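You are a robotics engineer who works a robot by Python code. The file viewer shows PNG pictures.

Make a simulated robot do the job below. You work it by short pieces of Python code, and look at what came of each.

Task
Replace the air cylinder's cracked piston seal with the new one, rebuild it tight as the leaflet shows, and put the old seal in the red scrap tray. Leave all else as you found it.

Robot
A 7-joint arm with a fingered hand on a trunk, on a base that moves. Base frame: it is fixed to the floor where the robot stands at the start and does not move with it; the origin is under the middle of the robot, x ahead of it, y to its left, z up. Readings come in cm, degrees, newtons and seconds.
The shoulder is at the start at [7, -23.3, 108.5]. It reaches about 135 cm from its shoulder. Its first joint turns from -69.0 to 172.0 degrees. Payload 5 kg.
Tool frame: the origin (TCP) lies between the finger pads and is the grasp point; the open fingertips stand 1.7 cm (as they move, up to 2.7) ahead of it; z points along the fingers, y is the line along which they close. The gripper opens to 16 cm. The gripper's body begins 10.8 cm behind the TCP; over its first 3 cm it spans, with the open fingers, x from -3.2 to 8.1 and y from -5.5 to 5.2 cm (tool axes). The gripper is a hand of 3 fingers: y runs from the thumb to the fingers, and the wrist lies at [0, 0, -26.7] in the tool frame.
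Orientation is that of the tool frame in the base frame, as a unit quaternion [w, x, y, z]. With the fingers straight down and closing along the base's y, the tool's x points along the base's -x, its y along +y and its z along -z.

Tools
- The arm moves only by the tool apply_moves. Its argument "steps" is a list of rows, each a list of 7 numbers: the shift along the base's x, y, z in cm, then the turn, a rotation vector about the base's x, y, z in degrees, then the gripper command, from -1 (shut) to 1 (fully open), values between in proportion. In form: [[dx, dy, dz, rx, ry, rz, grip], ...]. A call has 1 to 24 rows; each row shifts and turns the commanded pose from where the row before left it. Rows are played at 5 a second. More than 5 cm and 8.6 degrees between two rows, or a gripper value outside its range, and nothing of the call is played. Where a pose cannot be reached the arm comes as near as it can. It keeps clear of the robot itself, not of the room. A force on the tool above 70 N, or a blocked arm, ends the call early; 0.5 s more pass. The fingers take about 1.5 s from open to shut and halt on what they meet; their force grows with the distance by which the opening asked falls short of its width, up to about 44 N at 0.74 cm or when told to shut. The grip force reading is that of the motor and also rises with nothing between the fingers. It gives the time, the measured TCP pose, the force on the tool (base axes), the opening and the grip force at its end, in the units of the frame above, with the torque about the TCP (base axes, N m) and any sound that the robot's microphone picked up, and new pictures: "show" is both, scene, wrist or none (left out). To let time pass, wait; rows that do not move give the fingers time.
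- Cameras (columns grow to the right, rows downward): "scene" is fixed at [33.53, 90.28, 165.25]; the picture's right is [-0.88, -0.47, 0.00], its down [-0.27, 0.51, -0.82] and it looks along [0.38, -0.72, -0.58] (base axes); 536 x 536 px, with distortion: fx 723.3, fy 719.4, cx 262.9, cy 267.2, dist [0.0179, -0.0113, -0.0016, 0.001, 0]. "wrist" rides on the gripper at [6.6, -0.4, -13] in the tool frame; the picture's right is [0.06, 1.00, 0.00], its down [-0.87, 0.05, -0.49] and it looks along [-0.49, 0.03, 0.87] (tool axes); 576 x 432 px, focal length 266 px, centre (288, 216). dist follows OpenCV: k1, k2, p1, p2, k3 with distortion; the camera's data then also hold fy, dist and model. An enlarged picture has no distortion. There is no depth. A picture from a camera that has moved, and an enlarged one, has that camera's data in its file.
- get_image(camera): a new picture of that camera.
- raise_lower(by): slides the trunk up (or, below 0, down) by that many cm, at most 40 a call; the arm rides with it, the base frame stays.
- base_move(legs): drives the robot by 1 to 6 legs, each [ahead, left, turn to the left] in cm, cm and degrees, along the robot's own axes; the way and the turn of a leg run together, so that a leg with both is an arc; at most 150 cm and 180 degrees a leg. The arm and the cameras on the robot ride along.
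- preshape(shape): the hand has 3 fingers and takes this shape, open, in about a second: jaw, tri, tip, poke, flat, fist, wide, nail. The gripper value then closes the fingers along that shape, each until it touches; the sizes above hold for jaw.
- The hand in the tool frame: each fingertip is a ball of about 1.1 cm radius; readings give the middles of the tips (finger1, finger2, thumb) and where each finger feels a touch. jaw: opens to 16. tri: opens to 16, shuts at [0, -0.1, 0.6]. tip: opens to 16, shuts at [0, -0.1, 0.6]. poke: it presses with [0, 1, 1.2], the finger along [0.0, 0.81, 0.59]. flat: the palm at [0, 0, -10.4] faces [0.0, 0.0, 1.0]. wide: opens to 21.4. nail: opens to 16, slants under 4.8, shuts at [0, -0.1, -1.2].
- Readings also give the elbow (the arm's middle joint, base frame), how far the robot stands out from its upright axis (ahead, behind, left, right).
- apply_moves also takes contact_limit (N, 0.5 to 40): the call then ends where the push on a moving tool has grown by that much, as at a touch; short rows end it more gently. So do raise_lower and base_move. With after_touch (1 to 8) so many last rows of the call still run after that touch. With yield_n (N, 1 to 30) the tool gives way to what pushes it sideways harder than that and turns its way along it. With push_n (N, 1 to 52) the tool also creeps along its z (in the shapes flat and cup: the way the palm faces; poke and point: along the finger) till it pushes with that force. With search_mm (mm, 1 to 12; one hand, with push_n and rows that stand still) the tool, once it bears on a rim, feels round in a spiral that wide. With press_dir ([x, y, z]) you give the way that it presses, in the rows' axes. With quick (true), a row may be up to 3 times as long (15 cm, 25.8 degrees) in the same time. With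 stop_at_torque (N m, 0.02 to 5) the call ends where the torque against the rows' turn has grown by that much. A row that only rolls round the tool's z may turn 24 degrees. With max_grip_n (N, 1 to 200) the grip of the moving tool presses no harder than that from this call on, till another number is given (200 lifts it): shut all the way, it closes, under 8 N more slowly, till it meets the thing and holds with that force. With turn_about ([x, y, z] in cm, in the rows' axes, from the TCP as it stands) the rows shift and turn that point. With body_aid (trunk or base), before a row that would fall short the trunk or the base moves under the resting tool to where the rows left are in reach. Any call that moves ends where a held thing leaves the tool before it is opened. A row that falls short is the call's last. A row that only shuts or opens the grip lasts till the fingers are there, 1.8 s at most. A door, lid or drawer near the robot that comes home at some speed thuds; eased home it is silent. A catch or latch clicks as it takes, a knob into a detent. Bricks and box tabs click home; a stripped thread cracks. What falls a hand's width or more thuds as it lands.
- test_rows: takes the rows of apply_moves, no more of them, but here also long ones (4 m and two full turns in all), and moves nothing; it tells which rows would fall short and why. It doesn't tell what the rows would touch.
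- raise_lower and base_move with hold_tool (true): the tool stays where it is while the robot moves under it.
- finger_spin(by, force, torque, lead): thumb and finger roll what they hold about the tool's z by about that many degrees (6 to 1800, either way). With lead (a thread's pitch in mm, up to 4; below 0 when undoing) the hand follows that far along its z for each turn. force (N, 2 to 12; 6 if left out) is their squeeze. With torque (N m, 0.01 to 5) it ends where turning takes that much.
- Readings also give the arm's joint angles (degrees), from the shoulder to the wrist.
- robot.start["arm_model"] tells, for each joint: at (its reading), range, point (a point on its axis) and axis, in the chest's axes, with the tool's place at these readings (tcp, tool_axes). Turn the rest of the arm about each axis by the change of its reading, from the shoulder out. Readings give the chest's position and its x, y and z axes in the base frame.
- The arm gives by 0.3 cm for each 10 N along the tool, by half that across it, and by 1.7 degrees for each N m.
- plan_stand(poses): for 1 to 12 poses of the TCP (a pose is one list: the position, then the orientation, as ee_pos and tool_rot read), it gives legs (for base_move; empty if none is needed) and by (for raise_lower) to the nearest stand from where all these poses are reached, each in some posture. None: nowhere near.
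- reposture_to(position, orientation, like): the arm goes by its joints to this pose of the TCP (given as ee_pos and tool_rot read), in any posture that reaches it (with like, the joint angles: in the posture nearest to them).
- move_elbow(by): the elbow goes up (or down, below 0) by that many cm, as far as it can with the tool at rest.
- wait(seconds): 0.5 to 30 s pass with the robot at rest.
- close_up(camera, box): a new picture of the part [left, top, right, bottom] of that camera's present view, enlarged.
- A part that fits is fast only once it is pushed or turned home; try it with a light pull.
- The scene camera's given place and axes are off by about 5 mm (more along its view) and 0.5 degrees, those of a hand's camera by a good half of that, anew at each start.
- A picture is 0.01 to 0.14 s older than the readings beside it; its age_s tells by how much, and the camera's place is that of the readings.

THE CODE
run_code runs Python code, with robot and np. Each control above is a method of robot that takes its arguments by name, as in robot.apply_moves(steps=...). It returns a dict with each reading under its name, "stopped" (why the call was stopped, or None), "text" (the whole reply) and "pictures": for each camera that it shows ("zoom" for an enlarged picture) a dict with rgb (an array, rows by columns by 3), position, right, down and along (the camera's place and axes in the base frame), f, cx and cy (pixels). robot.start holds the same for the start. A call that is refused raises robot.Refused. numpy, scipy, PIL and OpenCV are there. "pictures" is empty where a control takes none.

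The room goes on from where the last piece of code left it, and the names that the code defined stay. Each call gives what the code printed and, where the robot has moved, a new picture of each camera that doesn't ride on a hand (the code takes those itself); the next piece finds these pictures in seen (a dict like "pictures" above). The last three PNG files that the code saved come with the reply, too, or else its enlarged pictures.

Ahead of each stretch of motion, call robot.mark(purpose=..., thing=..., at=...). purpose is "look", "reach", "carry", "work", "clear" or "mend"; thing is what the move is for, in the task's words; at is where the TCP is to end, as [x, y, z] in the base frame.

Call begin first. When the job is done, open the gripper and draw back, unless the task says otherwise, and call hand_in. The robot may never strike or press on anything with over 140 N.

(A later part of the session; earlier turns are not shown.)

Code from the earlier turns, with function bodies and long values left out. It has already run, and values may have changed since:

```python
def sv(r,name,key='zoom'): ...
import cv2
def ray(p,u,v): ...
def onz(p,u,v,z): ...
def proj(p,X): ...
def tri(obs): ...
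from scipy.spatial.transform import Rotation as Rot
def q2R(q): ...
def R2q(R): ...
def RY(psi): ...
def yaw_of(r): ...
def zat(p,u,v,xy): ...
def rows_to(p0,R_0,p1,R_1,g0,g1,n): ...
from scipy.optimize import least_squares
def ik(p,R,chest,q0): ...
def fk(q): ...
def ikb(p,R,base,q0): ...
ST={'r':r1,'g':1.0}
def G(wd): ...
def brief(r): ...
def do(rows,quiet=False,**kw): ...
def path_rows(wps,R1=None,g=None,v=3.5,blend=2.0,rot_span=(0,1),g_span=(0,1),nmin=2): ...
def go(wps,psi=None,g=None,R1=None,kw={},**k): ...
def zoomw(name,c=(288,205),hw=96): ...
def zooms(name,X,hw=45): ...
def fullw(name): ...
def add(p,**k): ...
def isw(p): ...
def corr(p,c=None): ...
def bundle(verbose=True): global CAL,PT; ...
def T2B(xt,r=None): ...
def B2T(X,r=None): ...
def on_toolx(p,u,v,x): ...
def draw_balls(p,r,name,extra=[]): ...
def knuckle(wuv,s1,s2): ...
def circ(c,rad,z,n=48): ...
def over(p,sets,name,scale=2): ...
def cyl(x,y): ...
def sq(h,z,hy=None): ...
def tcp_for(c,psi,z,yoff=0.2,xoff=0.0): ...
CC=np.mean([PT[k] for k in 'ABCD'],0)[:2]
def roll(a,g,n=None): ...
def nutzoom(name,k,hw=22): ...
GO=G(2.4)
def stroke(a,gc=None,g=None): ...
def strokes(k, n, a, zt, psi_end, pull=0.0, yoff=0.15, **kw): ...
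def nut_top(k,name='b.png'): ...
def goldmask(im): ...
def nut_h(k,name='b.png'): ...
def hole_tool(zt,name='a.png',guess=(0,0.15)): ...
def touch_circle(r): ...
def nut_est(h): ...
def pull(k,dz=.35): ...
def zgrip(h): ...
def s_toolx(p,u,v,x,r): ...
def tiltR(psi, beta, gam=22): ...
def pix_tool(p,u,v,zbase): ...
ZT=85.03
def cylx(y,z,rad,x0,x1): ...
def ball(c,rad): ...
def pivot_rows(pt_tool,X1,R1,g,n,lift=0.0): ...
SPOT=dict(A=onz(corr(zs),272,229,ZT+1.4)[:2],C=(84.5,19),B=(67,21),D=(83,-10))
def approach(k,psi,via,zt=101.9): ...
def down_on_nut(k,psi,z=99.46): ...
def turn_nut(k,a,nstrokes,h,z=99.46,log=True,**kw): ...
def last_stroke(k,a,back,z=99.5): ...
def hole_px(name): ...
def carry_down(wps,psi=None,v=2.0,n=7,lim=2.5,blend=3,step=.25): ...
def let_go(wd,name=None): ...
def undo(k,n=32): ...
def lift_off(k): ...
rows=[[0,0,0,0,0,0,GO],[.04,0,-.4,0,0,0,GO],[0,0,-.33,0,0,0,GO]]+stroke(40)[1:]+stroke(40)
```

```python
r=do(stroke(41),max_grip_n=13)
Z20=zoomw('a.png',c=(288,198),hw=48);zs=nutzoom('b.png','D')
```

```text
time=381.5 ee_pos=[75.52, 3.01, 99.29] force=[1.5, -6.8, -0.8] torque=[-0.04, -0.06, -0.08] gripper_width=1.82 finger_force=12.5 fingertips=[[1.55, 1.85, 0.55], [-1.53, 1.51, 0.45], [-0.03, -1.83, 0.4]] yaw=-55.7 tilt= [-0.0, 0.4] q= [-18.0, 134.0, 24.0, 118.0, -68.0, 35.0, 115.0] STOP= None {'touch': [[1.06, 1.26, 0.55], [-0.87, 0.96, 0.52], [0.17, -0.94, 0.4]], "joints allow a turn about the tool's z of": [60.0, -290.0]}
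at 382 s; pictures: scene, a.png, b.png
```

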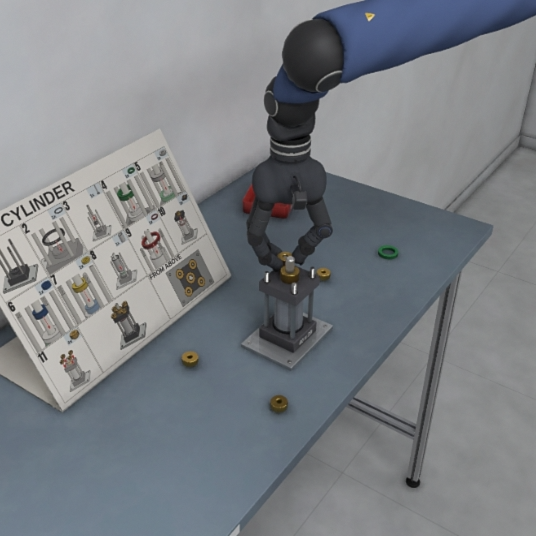

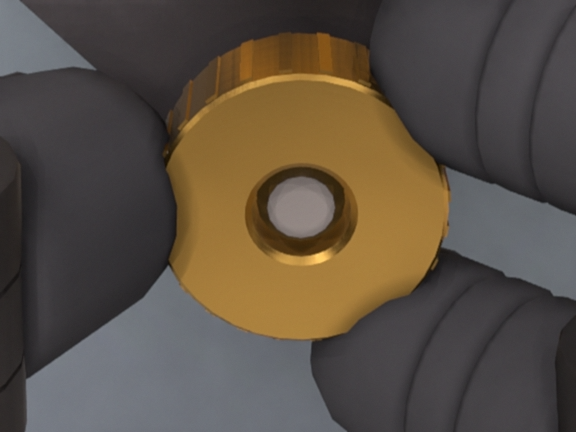

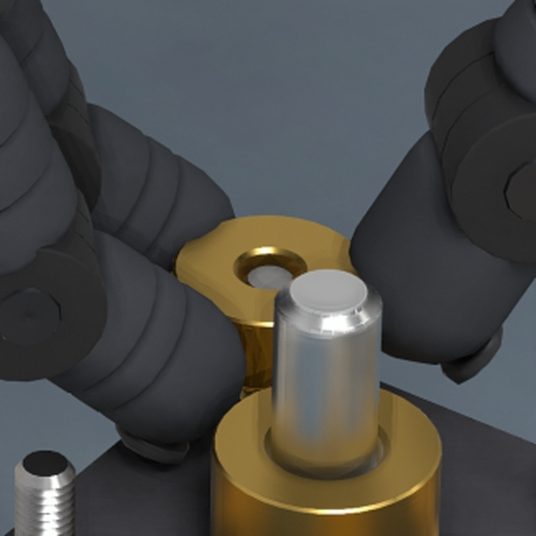

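```python
print(touch_circle(r))
d=q2R(r['tool_rot']).apply([.15,.08,0]);d[2]=.05
rows=[[*d,0,0,.5,GO]]+[[0,0,0,0,0,-40.5*f,GO] for f in (.3,.42,.28)]+[[0,0,0,0,0,0,-1]]+[[0,0,.07,0,0,8,-1]]*5
r=do(rows,max_grip_n=8)
Z20=zoomw('a.png',c=(288,198),hw=48);zs=nutzoom('b.png','D')
```

```text
[0.21768409 0.32073234 1.26163379]
time=384.4 ee_pos=[75.34, 3.18, 99.69] force=[0.5, -3.1, -0.7] torque=[0.0, 0.01, -0.05] gripper_width=1.78 finger_force=8.5 fingertips=[[1.53, 1.72, 0.58], [-1.47, 1.93, 0.62], [-0.06, -1.98, 0.38]] yaw=-55.3 tilt= [0.2, 0.1] q= [-18.0, 134.0, 25.0, 118.0, -68.0, 35.0, 114.0] STOP= None {'touch': [[0.94, 0.97, 0.63], [-0.92, 1.32, 0.61], [0.06, -1.03, 0.37]], "joints allow a turn about the tool's z of": [60.0, -290.0]}
at 384 s; pictures: scene, a.png, b.png
```

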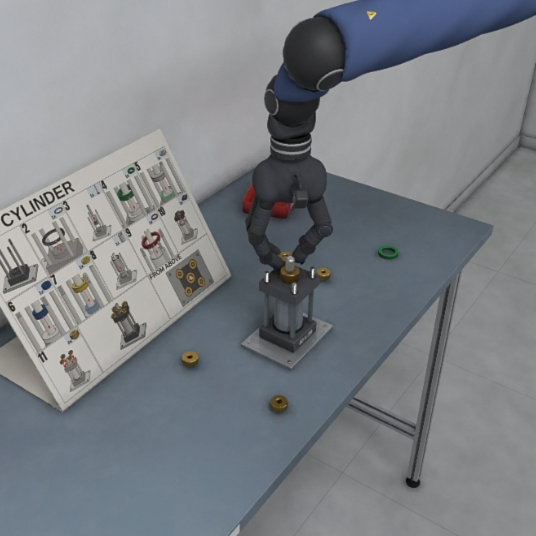

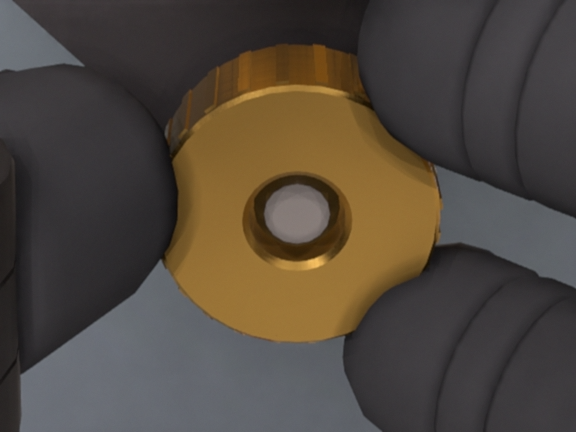

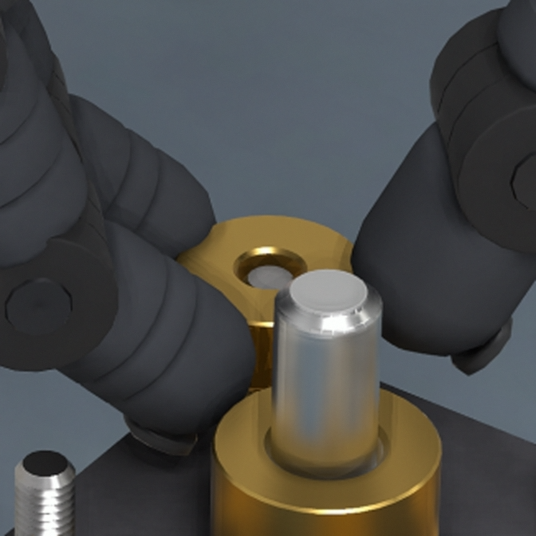

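```python
rows=[[0,0,-.15,0,0,0,GO],[0,0,-.17,0,0,-8,GO],[0,0,0,0,0,-16,GO],[0,0,0,0,0,-14,GO],[0,0,0,0,0,0,-1]]
r=do(rows,max_grip_n=20)
Za=zoomw('a.png',c=(288,198),hw=40)
r=do([[0,0,0,0,0,5.5,-1]]*4,stop_at_torque=.25)
Zb=zoomw('c.png',c=(288,198),hw=40)
```

```text
time=386.5 ee_pos=[75.47, 3.33, 99.48] force=[-0.9, -0.6, 1.4] torque=[0.0, 0.01, 0.02] gripper_width=1.84 finger_force=10.1 fingertips=[[1.6, 1.82, 0.61], [-1.44, 1.9, 0.59], [-0.04, -2.07, 0.4]] yaw=-93.6 tilt= [0.2, 0.2] q= [-20.0, 132.0, 27.0, 118.0, -70.0, 34.0, 153.0] STOP= None {'touch': [[0.79, 1.11, 0.59], [-0.89, 1.19, 0.58], [-0.06, -1.08, 0.36]], "joints allow a turn about the tool's z of": [20.0, -330.0]}
time=387.7 ee_pos=[75.48, 3.21, 99.35] force=[1.3, -7.6, 0.0] torque=[-0.03, -0.05, -0.18] gripper_width=1.69 finger_force=20.3 fingertips=[[1.43, 1.61, 0.49], [-1.53, 1.66, 0.51], [0.02, -1.91, 0.39]] yaw=-72.0 tilt= [0.2, 0.0] q= [-19.0, 133.0, 25.0, 118.0, -69.0, 35.0, 131.0] STOP= None {'touch': [[0.86, 1.41, 0.5], [-1.08, 1.05, 0.51], [-0.1, -1.05, 0.39]], "joints allow a turn about the tool's z of": [40.0, -300.0]}
at 388 s; pictures: scene, a.png, c.png
```

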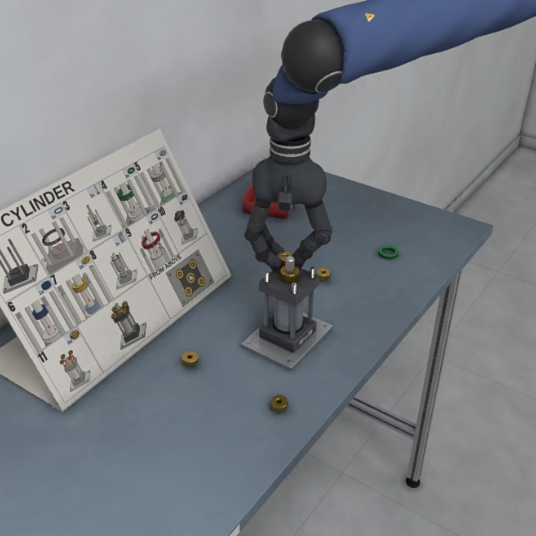

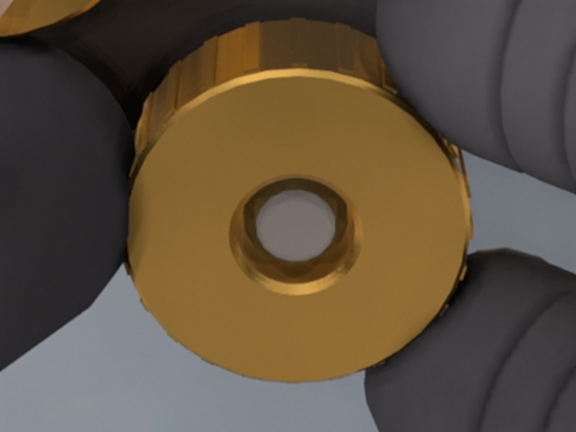

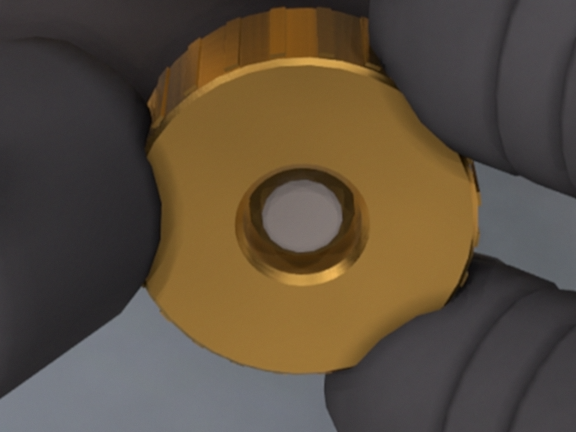

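```python
r=do([[0,-.05,0,0,0,-3,-1],[0,0,.12,0,0,0,-1],[0,0,.12,0,0,0,-1],[0,0,.12,0,0,0,-1]],contact_limit=9)
Zb=zoomw('c.png',c=(288,198),hw=40);zs=nutzoom('b.png','D')
```

```text
time=388.9 ee_pos=[75.23, 3.11, 99.88] force=[1.2, -0.6, -0.9] torque=[-0.01, -0.02, -0.02] gripper_width=1.68 finger_force=20.0 fingertips=[[1.43, 1.61, 0.49], [-1.53, 1.66, 0.51], [0.0, -1.84, 0.38]] yaw=-74.6 tilt= [0.4, 0.1] q= [-18.0, 133.0, 26.0, 118.0, -69.0, 35.0, 134.0] STOP= None {'touch': [[0.91, 1.11, 0.47], [-0.91, 1.13, 0.49], [-0.02, -1.0, 0.35]], "joints allow a turn about the tool's z of": [40.0, -310.0]}
at 389 s; pictures: scene, c.png, b.png
```

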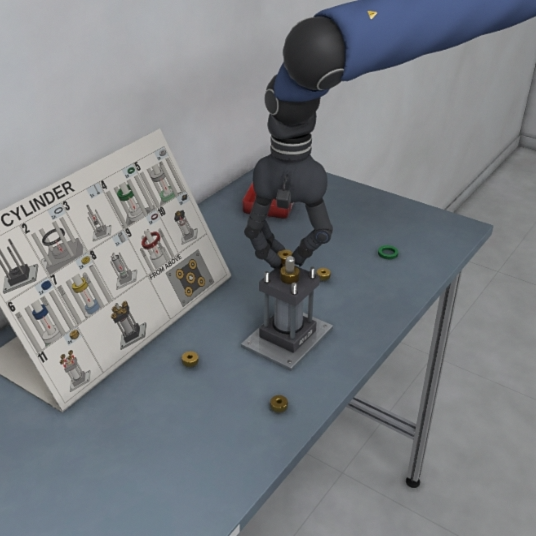

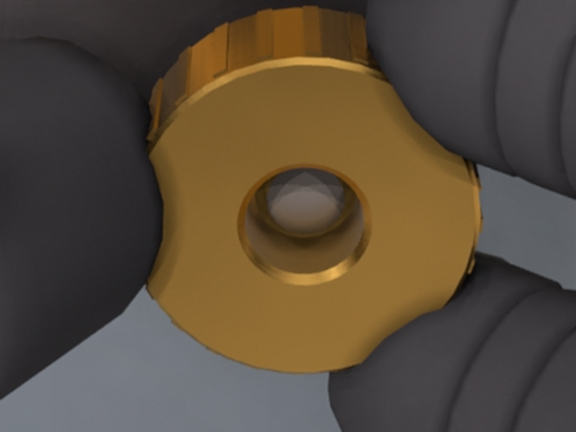

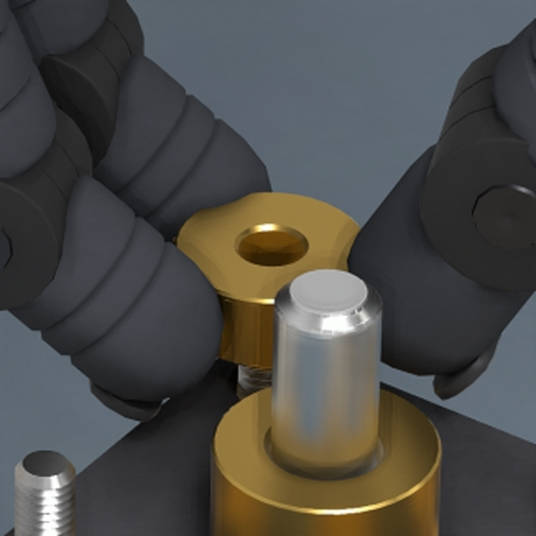

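```python
robot.mark(purpose='carry',thing='fourth nut',at=[83,-10,86.9])
r=do([[0,0,.1,0,0,0,-1],[0,0,.2,0,0,0,-1],[0,0,.2,0,0,0,-1]],max_grip_n=5)
zoomw('c.png')
```

```text
time=390.0 ee_pos=[75.23, 3.15, 100.3] force=[-1.0, -1.1, -0.2] torque=[0.0, 0.01, 0.02] gripper_width=1.65 finger_force=5.8 fingertips=[[1.56, 1.82, 0.62], [-1.49, 1.67, 0.61], [0.0, -1.98, 0.48]] yaw=-74.6 tilt= [0.4, 0.1] q= [-18.0, 133.0, 26.0, 118.0, -69.0, 35.0, 134.0] STOP= None {'touch': [[0.99, 1.23, 0.57], [-0.9, 1.18, 0.6], [0.01, -0.92, 0.44]], "joints allow a turn about the tool's z of": [40.0, -310.0]}
at 390 s; pictures: scene, c.png
```

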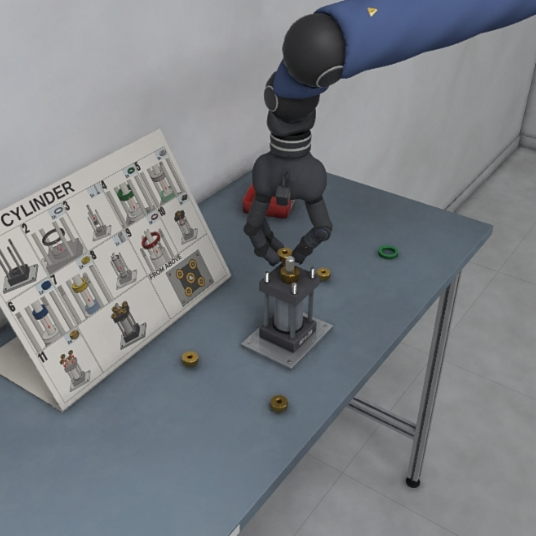

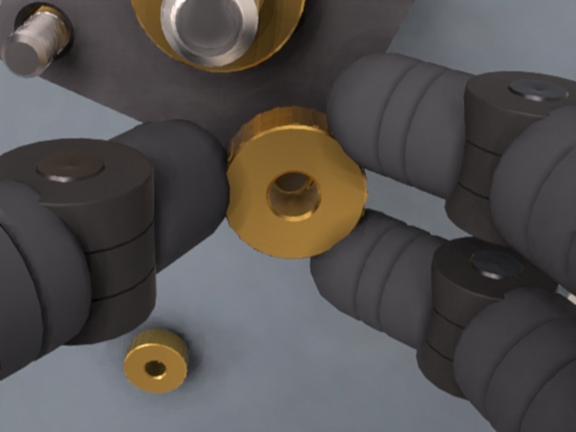

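```python
p=np.array(ST['r']['ee_pos'])
r=carry_down([[p[0],p[1],103.0],[81.5,-8.5,101],[82.5,-10,95],[82.5,-10,87.6]],psi=-50,blend=[1.2,4,3])
if 'left the tool' not in str(r['stopped']):
    r=let_go(2.7)
    a=hole_px('c.png');Zc=zoomw('c.png');SPOT['D']=onz(corr(Zc),*a,ZT+1.4)[:2];print(SPOT['D'])
zq=zooms('b.png',[*CC,95],55)
```

```text
time=394.2 ee_pos=[82.75, -9.9, 87.57] force=[-0.6, 1.1, -0.1] torque=[-0.02, 0.01, -0.02] gripper_width=1.63 finger_force=5.2 fingertips=[[1.56, 1.82, 0.62], [-1.51, 1.78, 0.64], [0.0, -1.98, 0.48]] yaw=-50.1 tilt= [-0.4, -0.1] q= [-27.0, 129.0, 14.0, 106.0, -63.0, 28.0, 95.0] STOP= None {'touch': [[1.02, 1.19, 0.66], [-0.83, 1.22, 0.62], [-0.04, -0.95, 0.55]], "joints allow a turn about the tool's z of": [80.0, -270.0]}
time=395.8 ee_pos=[82.78, -10.02, 86.78] force=[-0.6, -0.5, -0.4] torque=[-0.02, -0.02, 0.0] gripper_width=1.65 finger_force=5.1 fingertips=[[1.56, 1.82, 0.62], [-1.51, 1.78, 0.64], [0.0, -1.98, 0.48]] yaw=-50.1 tilt= [-0.5, -0.0] q= [-28.0, 129.0, 14.0, 106.0, -62.0, 27.0, 95.0] STOP= stopped in row 5: the force on the tool changed by as much as was asked; the commanded pose now lies on the row's line, as far along as the tool got {'touch': [[1.03, 1.19, 0.6], [-0.85, 1.15, 0.63], [-0.05, -1.15, 0.6]], "joints allow a turn about the tool's z of": [80.0, -270.0], 'stopped in row 5': "the force on the tool changed by as much as was asked; the commanded pose now lies on the row's line, as far along as the tool got"}
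[82.57582533 -9.70019629]
at 397 s; pictures: scene, c.png, b.png
```

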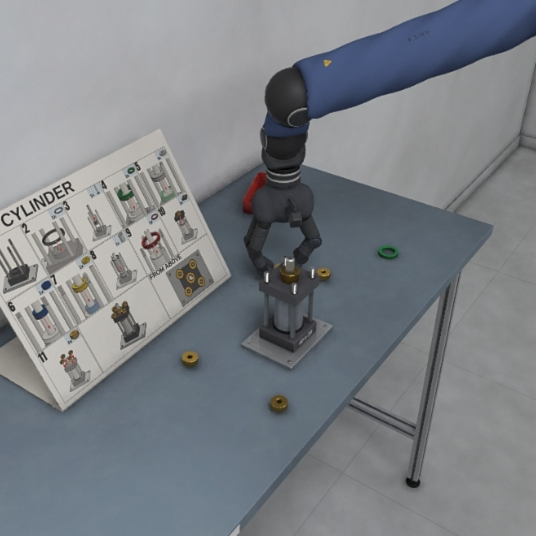

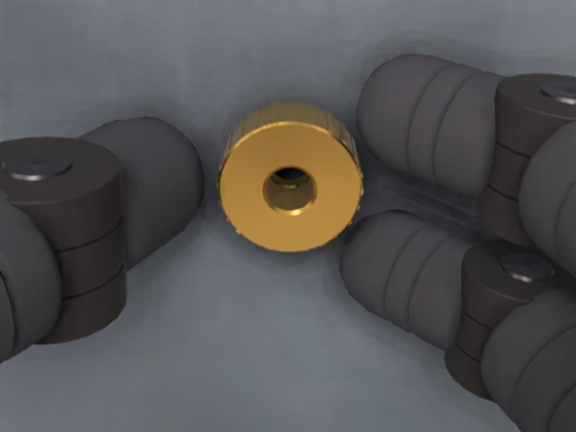

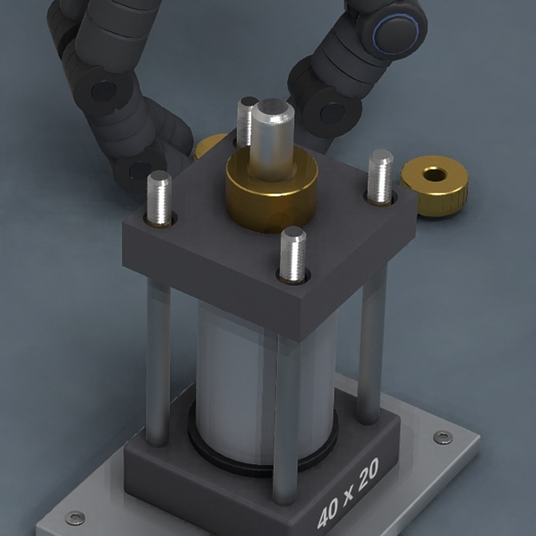

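```python
CC=np.mean([PT[k] for k in 'ABCD'],0)[:2];print(CC)
for a,b in ['AB','DC','AD','BC']: d=PT[b]-PT[a];print(np.degrees(np.arctan2(d[1],d[0])).round(2),np.linalg.norm(d).round(2))
YAW=-7.5
t=tcp_for(CC,YAW,102.5,-0.09)
robot.mark(purpose='reach',thing='cylinder cap',at=[float(t[0]),float(t[1]),97.65])
r=go([[82.5,-10,97],[78.5,-3,105.5],[t[0],t[1],106],t],psi=YAW,g=G(8.2),blend=3.5,rot_span=(.1,.8),g_span=(.15,.6))
Z21=zoomw('a.png',c=(288,190),hw=130)
sets=[np.array([PT[k] for k in ['A','B','C','D','rod']]),sq(3.5,97.6),circ(CC,1.5,99.1)]
over(Z21,sets,'a.png',2);over(zq,sets+[sq(3.5,95.8)],'b.png',2)
```

```text
[73.32978026  6.14737876]
82.31 5.24
82.47 5.23
-7.52 5.21
-7.57 5.2
time=399.9 ee_pos=[73.2, 6.42, 102.41] force=[-0.6, 0.0, -0.4] torque=[-0.01, 0.02, 0.01] gripper_width=8.13 finger_force=0.0 fingertips=[[1.45, 5.12, 0.7], [-1.45, 5.05, 0.61], [-0.03, -5.37, 0.46]] yaw=-7.6 tilt= [0.4, 0.2] q= [-15.0, 137.0, 25.0, 120.0, -66.0, 38.0, 71.0] STOP= None {"joints allow a turn about the tool's z of": [100.0, -240.0]}
at 400 s; pictures: scene, a.png, b.png
```

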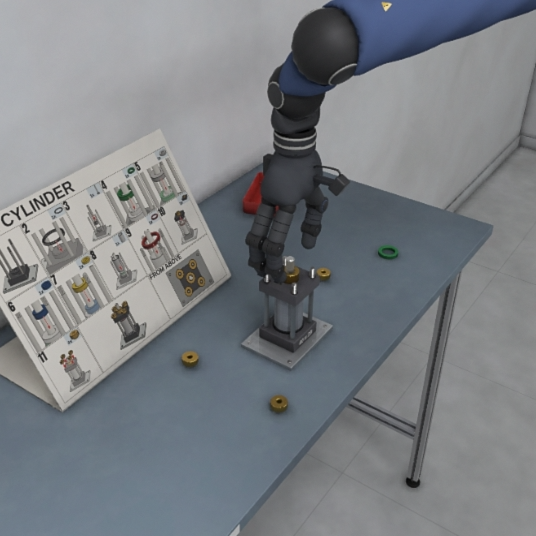

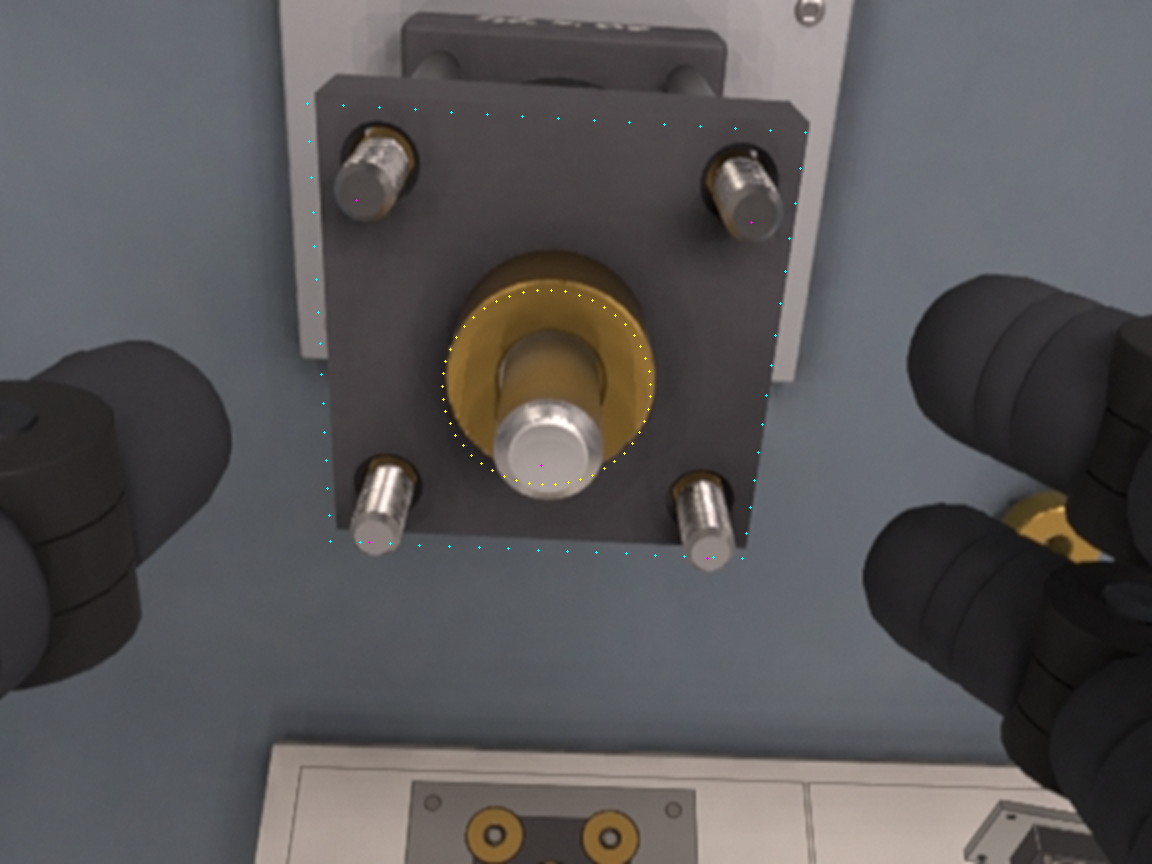

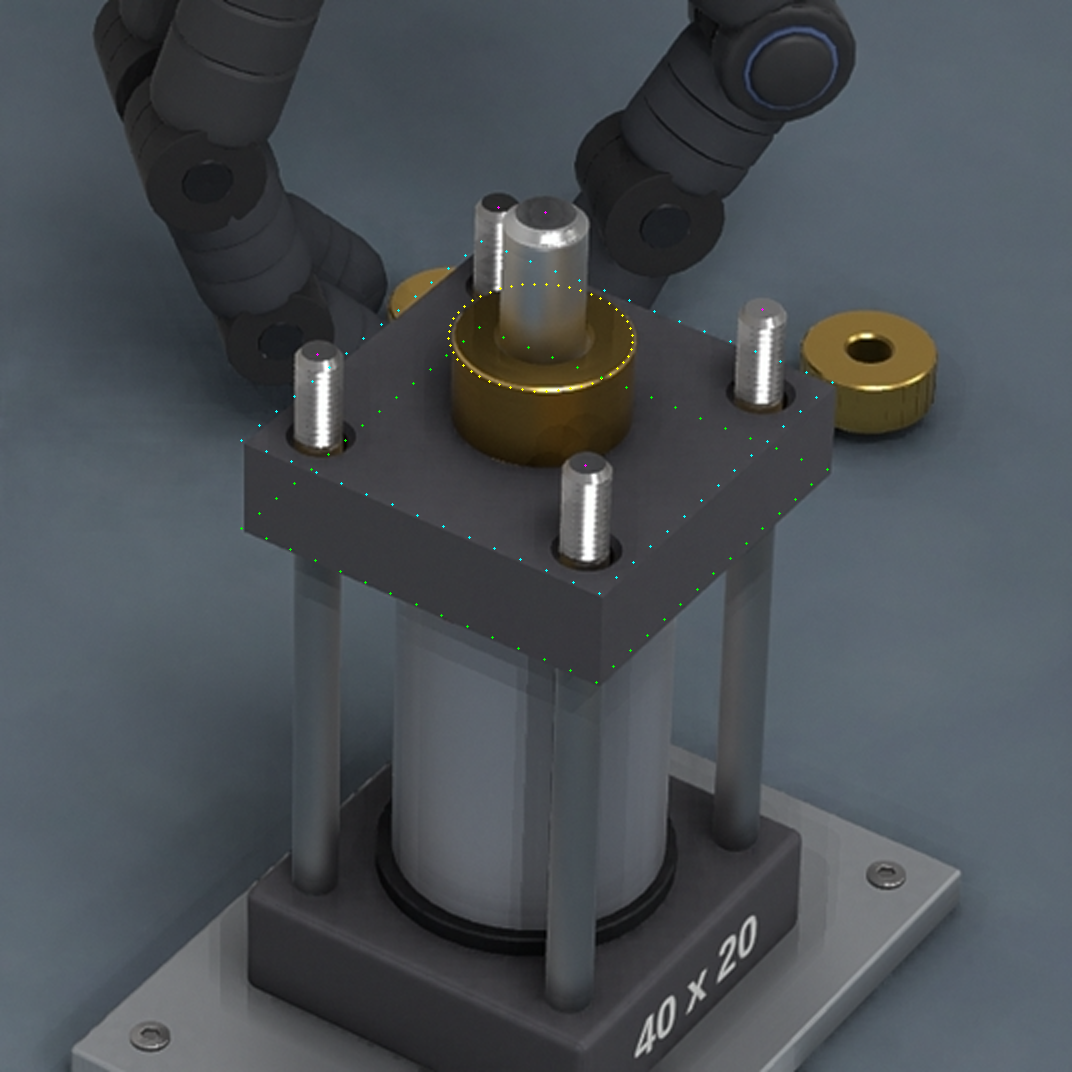

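```python
def pnp(p,obs,prior=1.0):
    """true tool pose from known points: returns position and rotation"""
    q=corr(p);r=p['r'];P0=np.array(r['ee_pos']);R_=q2R(r['tool_rot'])
    def f(x):
        Rm=cv2.Rodrigues(np.radians(x[3:]))[0];qq=dict(q);qq['position']=P0+x[:3]+Rm@(q['position']-P0)
        for k in('right','down','along'): qq[k]=Rm@q[k]
        return np.r_[np.concatenate([(proj(qq,X)[0]-[u,v])/1.0 for X,u,v in obs]),x[:3]/.09*prior,x[3:]/.2*prior]
    s=least_squares(f,np.zeros(6));return P0+s.x[:3],Rot.from_rotvec(s.x[3:],degrees=True)*R_,s.x.round(2),np.abs(s.fun[:-6]).max().round(1)
ob=dict(A=(180.5,96),B=(378.5,108),C=(355,277.5),D=(186.5,269),rod=(274,229))
Pt,Rt,x,e=pnp(Z21,[(PT[k],*v) for k,v in ob.items()]);print(Pt,x,e)
add(Z21,**ob)
t=tcp_for(CC,YAW,97.7,-0.09);d=t-Pt;print(d)
g=ST['g']
r=do([[*(d*f),0,0,0,g] for f in(.2,.3,.3,.2)],contact_limit=6)
if not r['stopped']: r=do([[0,0,0,0,0,0,-1],[0,0,0,0,0,0,-1]],max_grip_n=12)
Z22=zoomw('a.png',c=(288,205),hw=130);zq=zooms('b.png',[*CC,97],50)
```

```text
[ 73.27231953   6.33668045 102.40965682] [ 0.07 -0.08 -0.    0.    0.06  0.07] 0.9
[ 0.06920809 -0.10007165 -4.70965682]
time=402.2 ee_pos=[73.19, 5.99, 97.76] force=[1.2, 0.1, -0.7] torque=[-0.01, 0.05, 0.04] gripper_width=8.13 finger_force=0.1 fingertips=[[1.45, 5.12, 0.7], [-1.45, 5.05, 0.61], [-0.03, -5.37, 0.46]] yaw=-7.5 tilt= [0.5, 0.2] q= [-18.0, 135.0, 24.0, 122.0, -64.0, 34.0, 73.0] STOP= None {"joints allow a turn about the tool's z of": [100.0, -240.0]}
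time=403.6 ee_pos=[73.2, 5.99, 97.72] force=[-0.5, -0.7, -0.1] torque=[0.04, 0.0, 0.02] gripper_width=6.45 finger_force=11.8 fingertips=[[1.48, 4.39, 0.63], [-1.57, 4.42, 0.59], [0.03, -4.4, 0.5]] yaw=-7.5 tilt= [0.5, 0.2] q= [-18.0, 135.0, 24.0, 122.0, -64.0, 34.0, 73.0] STOP= None {'mean force': [0.11, 0.29, 0.0], 'touch': [[1.52, 3.48, 0.65], [-1.5, 3.53, 0.63], [-0.06, -3.55, 0.57]], "joints allow a turn about the tool's z of": [100.0, -240.0]}
at 404 s; pictures: scene, a.png, b.png
```

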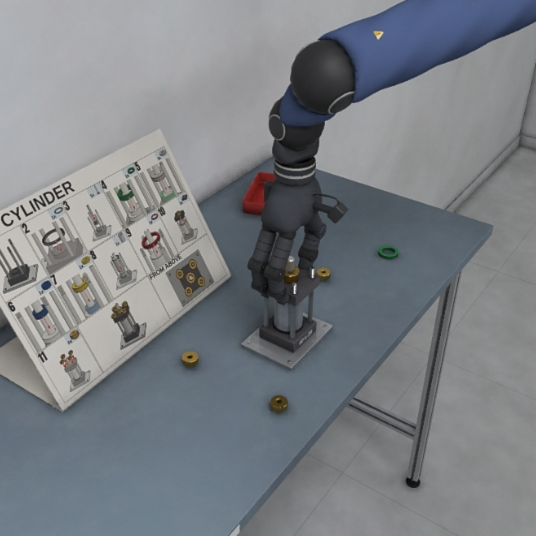

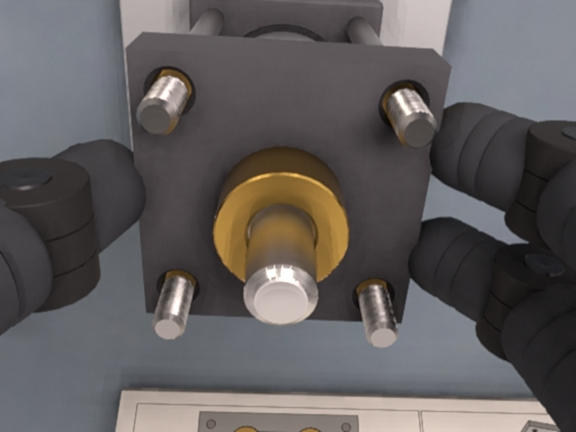

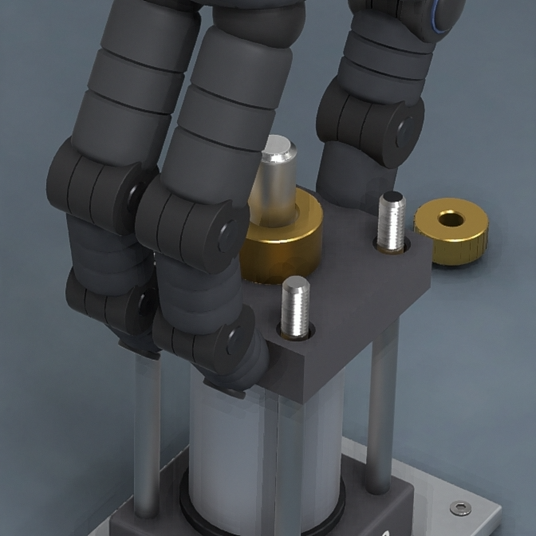

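```python
CAPGRIP=Z22
robot.mark(purpose='carry',thing='cylinder cap',at=[76,23,87.5])
r=do([[0,0,.3,0,0,0,-1],[0,0,.5,0,0,0,-1],[0,0,.6,0,0,0,-1],[0,0,.7,0,0,0,-1],[0,0,.7,0,0,0,-1]],contact_limit=12)
Z23=zoomw('a.png',c=(288,205),hw=130);zq=zooms('b.png',[*CC,98],50)
```

```text
time=405.4 ee_pos=[73.27, 6.21, 100.75] force=[0.2, -0.7, -2.0] torque=[-0.02, 0.01, 0.01] gripper_width=5.91 finger_force=11.4 fingertips=[[1.47, 4.07, 0.65], [-1.52, 3.98, 0.59], [0.03, -4.13, 0.52]] yaw=-7.5 tilt= [0.5, 0.2] q= [-16.0, 136.0, 25.0, 121.0, -66.0, 37.0, 72.0] STOP= None {'touch': [[1.57, 3.59, 0.74], [-1.42, 3.47, 0.56], [0.03, -3.47, 0.53]], "joints allow a turn about the tool's z of": [100.0, -240.0]}
at 405 s; pictures: scene, a.png, b.png
```

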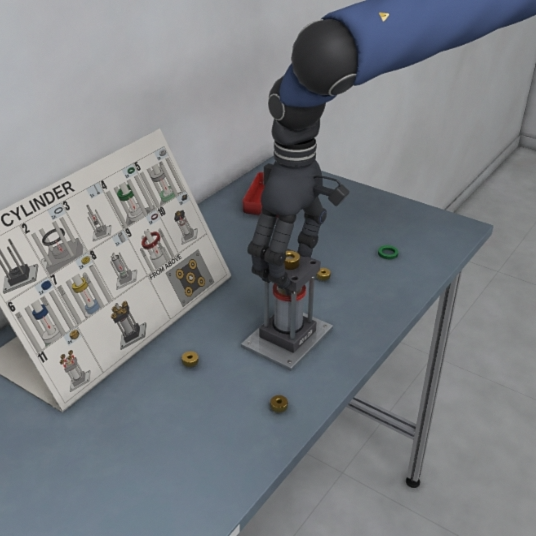

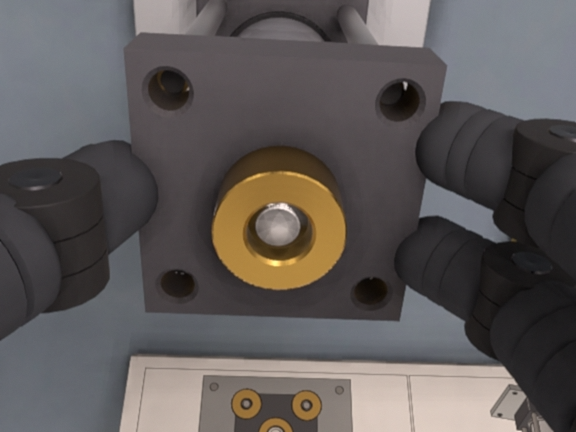

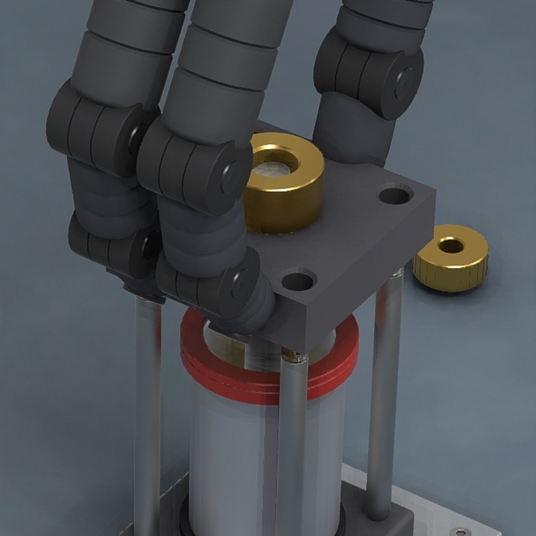

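```python
r=do([[0,0,.5,0,0,0,-1],[0,0,.5,0,0,0,-1],[0,0,.5,0,0,0,-1]],contact_limit=10,max_grip_n=8)
Z23=zoomw('a.png',c=(288,205),hw=130);zq=zooms('b.png',[*CC,99],50)
```

```text
time=406.5 ee_pos=[73.29, 6.25, 102.25] force=[0.6, 0.2, -2.2] torque=[-0.01, -0.01, 0.0] gripper_width=5.96 finger_force=8.0 fingertips=[[1.47, 4.07, 0.61], [-1.52, 3.98, 0.59], [0.01, -4.21, 0.53]] yaw=-7.5 tilt= [0.3, 0.3] q= [-15.0, 136.0, 25.0, 120.0, -66.0, 38.0, 71.0] STOP= None {'touch': [[1.49, 3.33, 0.66], [-1.52, 3.55, 0.59], [-0.01, -3.52, 0.54]], "joints allow a turn about the tool's z of": [100.0, -240.0]}
at 406 s; pictures: scene, a.png, b.png
```

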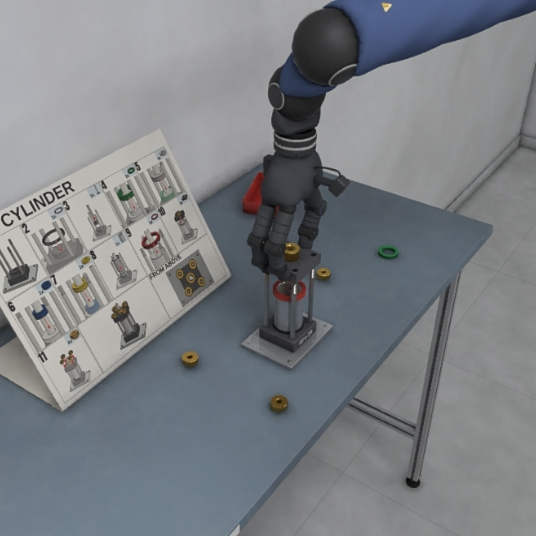

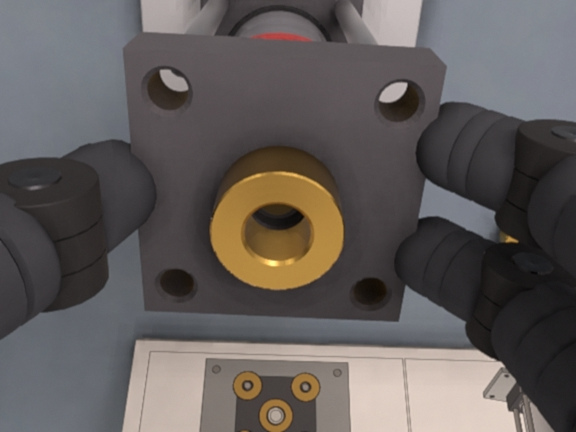

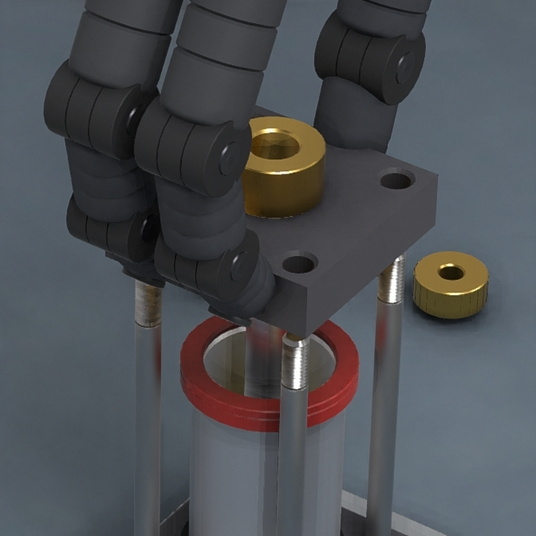

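```python
p=np.array(ST['r']['ee_pos'])
wps=[[p[0],p[1],106.8],[75.3,21.5,105],[75.7,22.5,97],[75.7,22.5,88.8]]
print(robot.test_rows(steps=[[float(x) for x in a] for a in path_rows(wps,None,None,v=2.2,blend=[1.5,4,3])])['text'])
r=go(wps,blend=[1.5,4,3],v=2.2)
zq=zooms('b.png',T2B([0,0,1]),40)
if not r['stopped']: r=do([[0,0,-.3,0,0,0,-1]]*9,contact_limit=3)
Z23=zoomw('a.png',c=(288,205),hw=130);zq=zooms('c.png',T2B([0,0,1]),40)
```

```text
every row is in reach
fingertips at the last pose, as now bent (base frame): [[74.7, 26.7, 88.1], [77.6, 26.2, 88.1], [75.1, 18.3, 88.2]]
time=411.2 ee_pos=[75.63, 22.49, 88.55] force=[-0.6, -0.7, -2.4] torque=[0.01, 0.02, -0.01] gripper_width=5.95 finger_force=7.9 fingertips=[[1.47, 4.07, 0.61], [-1.54, 4.05, 0.55], [0.01, -4.21, 0.53]] yaw=-7.6 tilt= [0.4, 0.2] q= [-44.0, 139.0, 49.0, 122.0, -66.0, 24.0, 90.0] STOP= None {'touch': [[1.54, 3.49, 0.61], [-1.46, 3.46, 0.56], [-0.05, -3.46, 0.47]], "joints allow a turn about the tool's z of": [80.0, -260.0]}
time=412.7 ee_pos=[75.76, 22.48, 87.81] force=[-0.5, 0.2, -1.1] torque=[0.01, -0.02, 0.0] gripper_width=5.96 finger_force=7.5 fingertips=[[1.47, 4.07, 0.61], [-1.54, 4.05, 0.55], [0.01, -4.21, 0.53]] yaw=-7.6 tilt= [0.4, 0.1] q= [-44.0, 140.0, 49.0, 123.0, -65.0, 23.0, 90.0] STOP= stopped in row 5: the force on the tool changed by as much as was asked; the commanded pose now lies on the row's line, as far along as the tool got {'touch': [[1.51, 3.5, 0.58], [-1.53, 3.52, 0.57], [0.0, -3.48, 0.44]], "joints allow a turn about the tool's z of": [80.0, -260.0], 'stopped in row 5': "the force on the tool changed by as much as was asked; the commanded pose now lies on the row's line, as far along as the tool got"}
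at 413 s; pictures: scene, b.png, a.png, c.png
```

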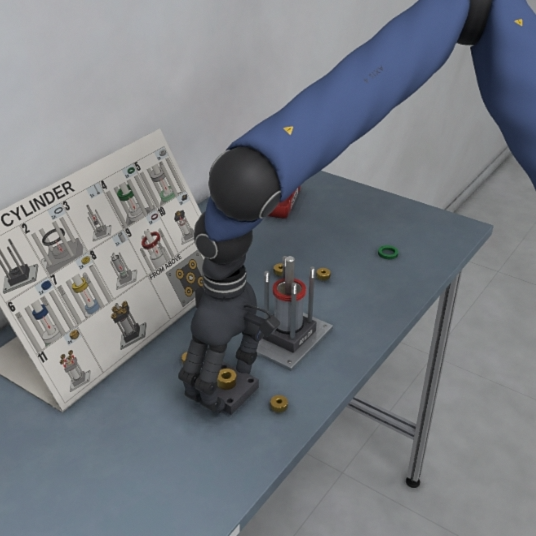

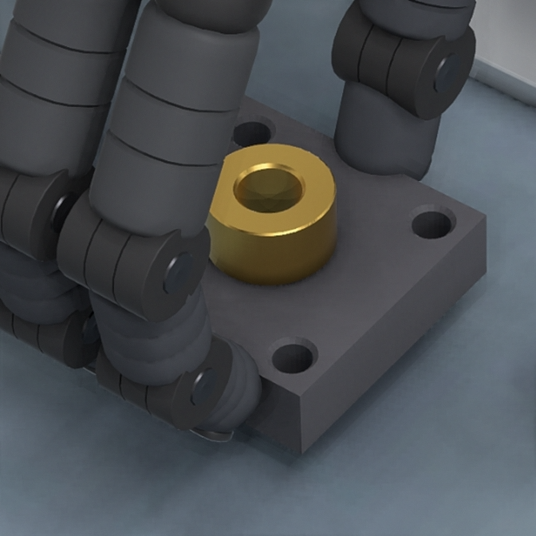

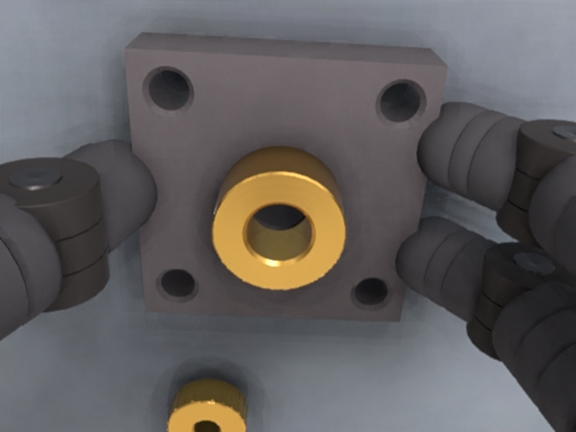

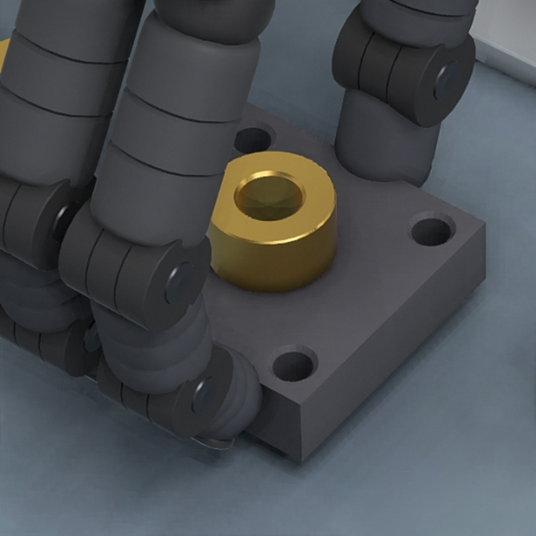

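```python
r=let_go(8.2);brief(r)
CAPSET=dict(r=r,Z=zoomw('a.png',c=(288,205),hw=130))
zq=zooms('b.png',[*CC,95],36)
zr=zooms('c.png',[*CC,91],45)
over(zq,[circ(CC,2.55,95.8,90),circ(CC,1.95,95.8,90),circ(CC,2.55,95.0,90),circ(CC,2.2,93,90)],'b.png',2)
```

```text
time=414.0 ee_pos=[75.75, 22.47, 87.86] force=[0.4, 0.3, -0.9] torque=[0.0, 0.0, -0.04] gripper_width=8.11 finger_force=0.1 fingertips=[[1.51, 5.03, 0.63], [-1.53, 5.14, 0.57], [-0.03, -5.29, 0.45]] yaw=-7.6 tilt= [0.4, 0.2] q= [-44.0, 139.0, 49.0, 123.0, -65.0, 23.0, 90.0] STOP= None {'mean force': [0.06, 0.15, -0.52], "joints allow a turn about the tool's z of": [80.0, -260.0]}
at 414 s; pictures: scene, a.png, c.png, b.png
```

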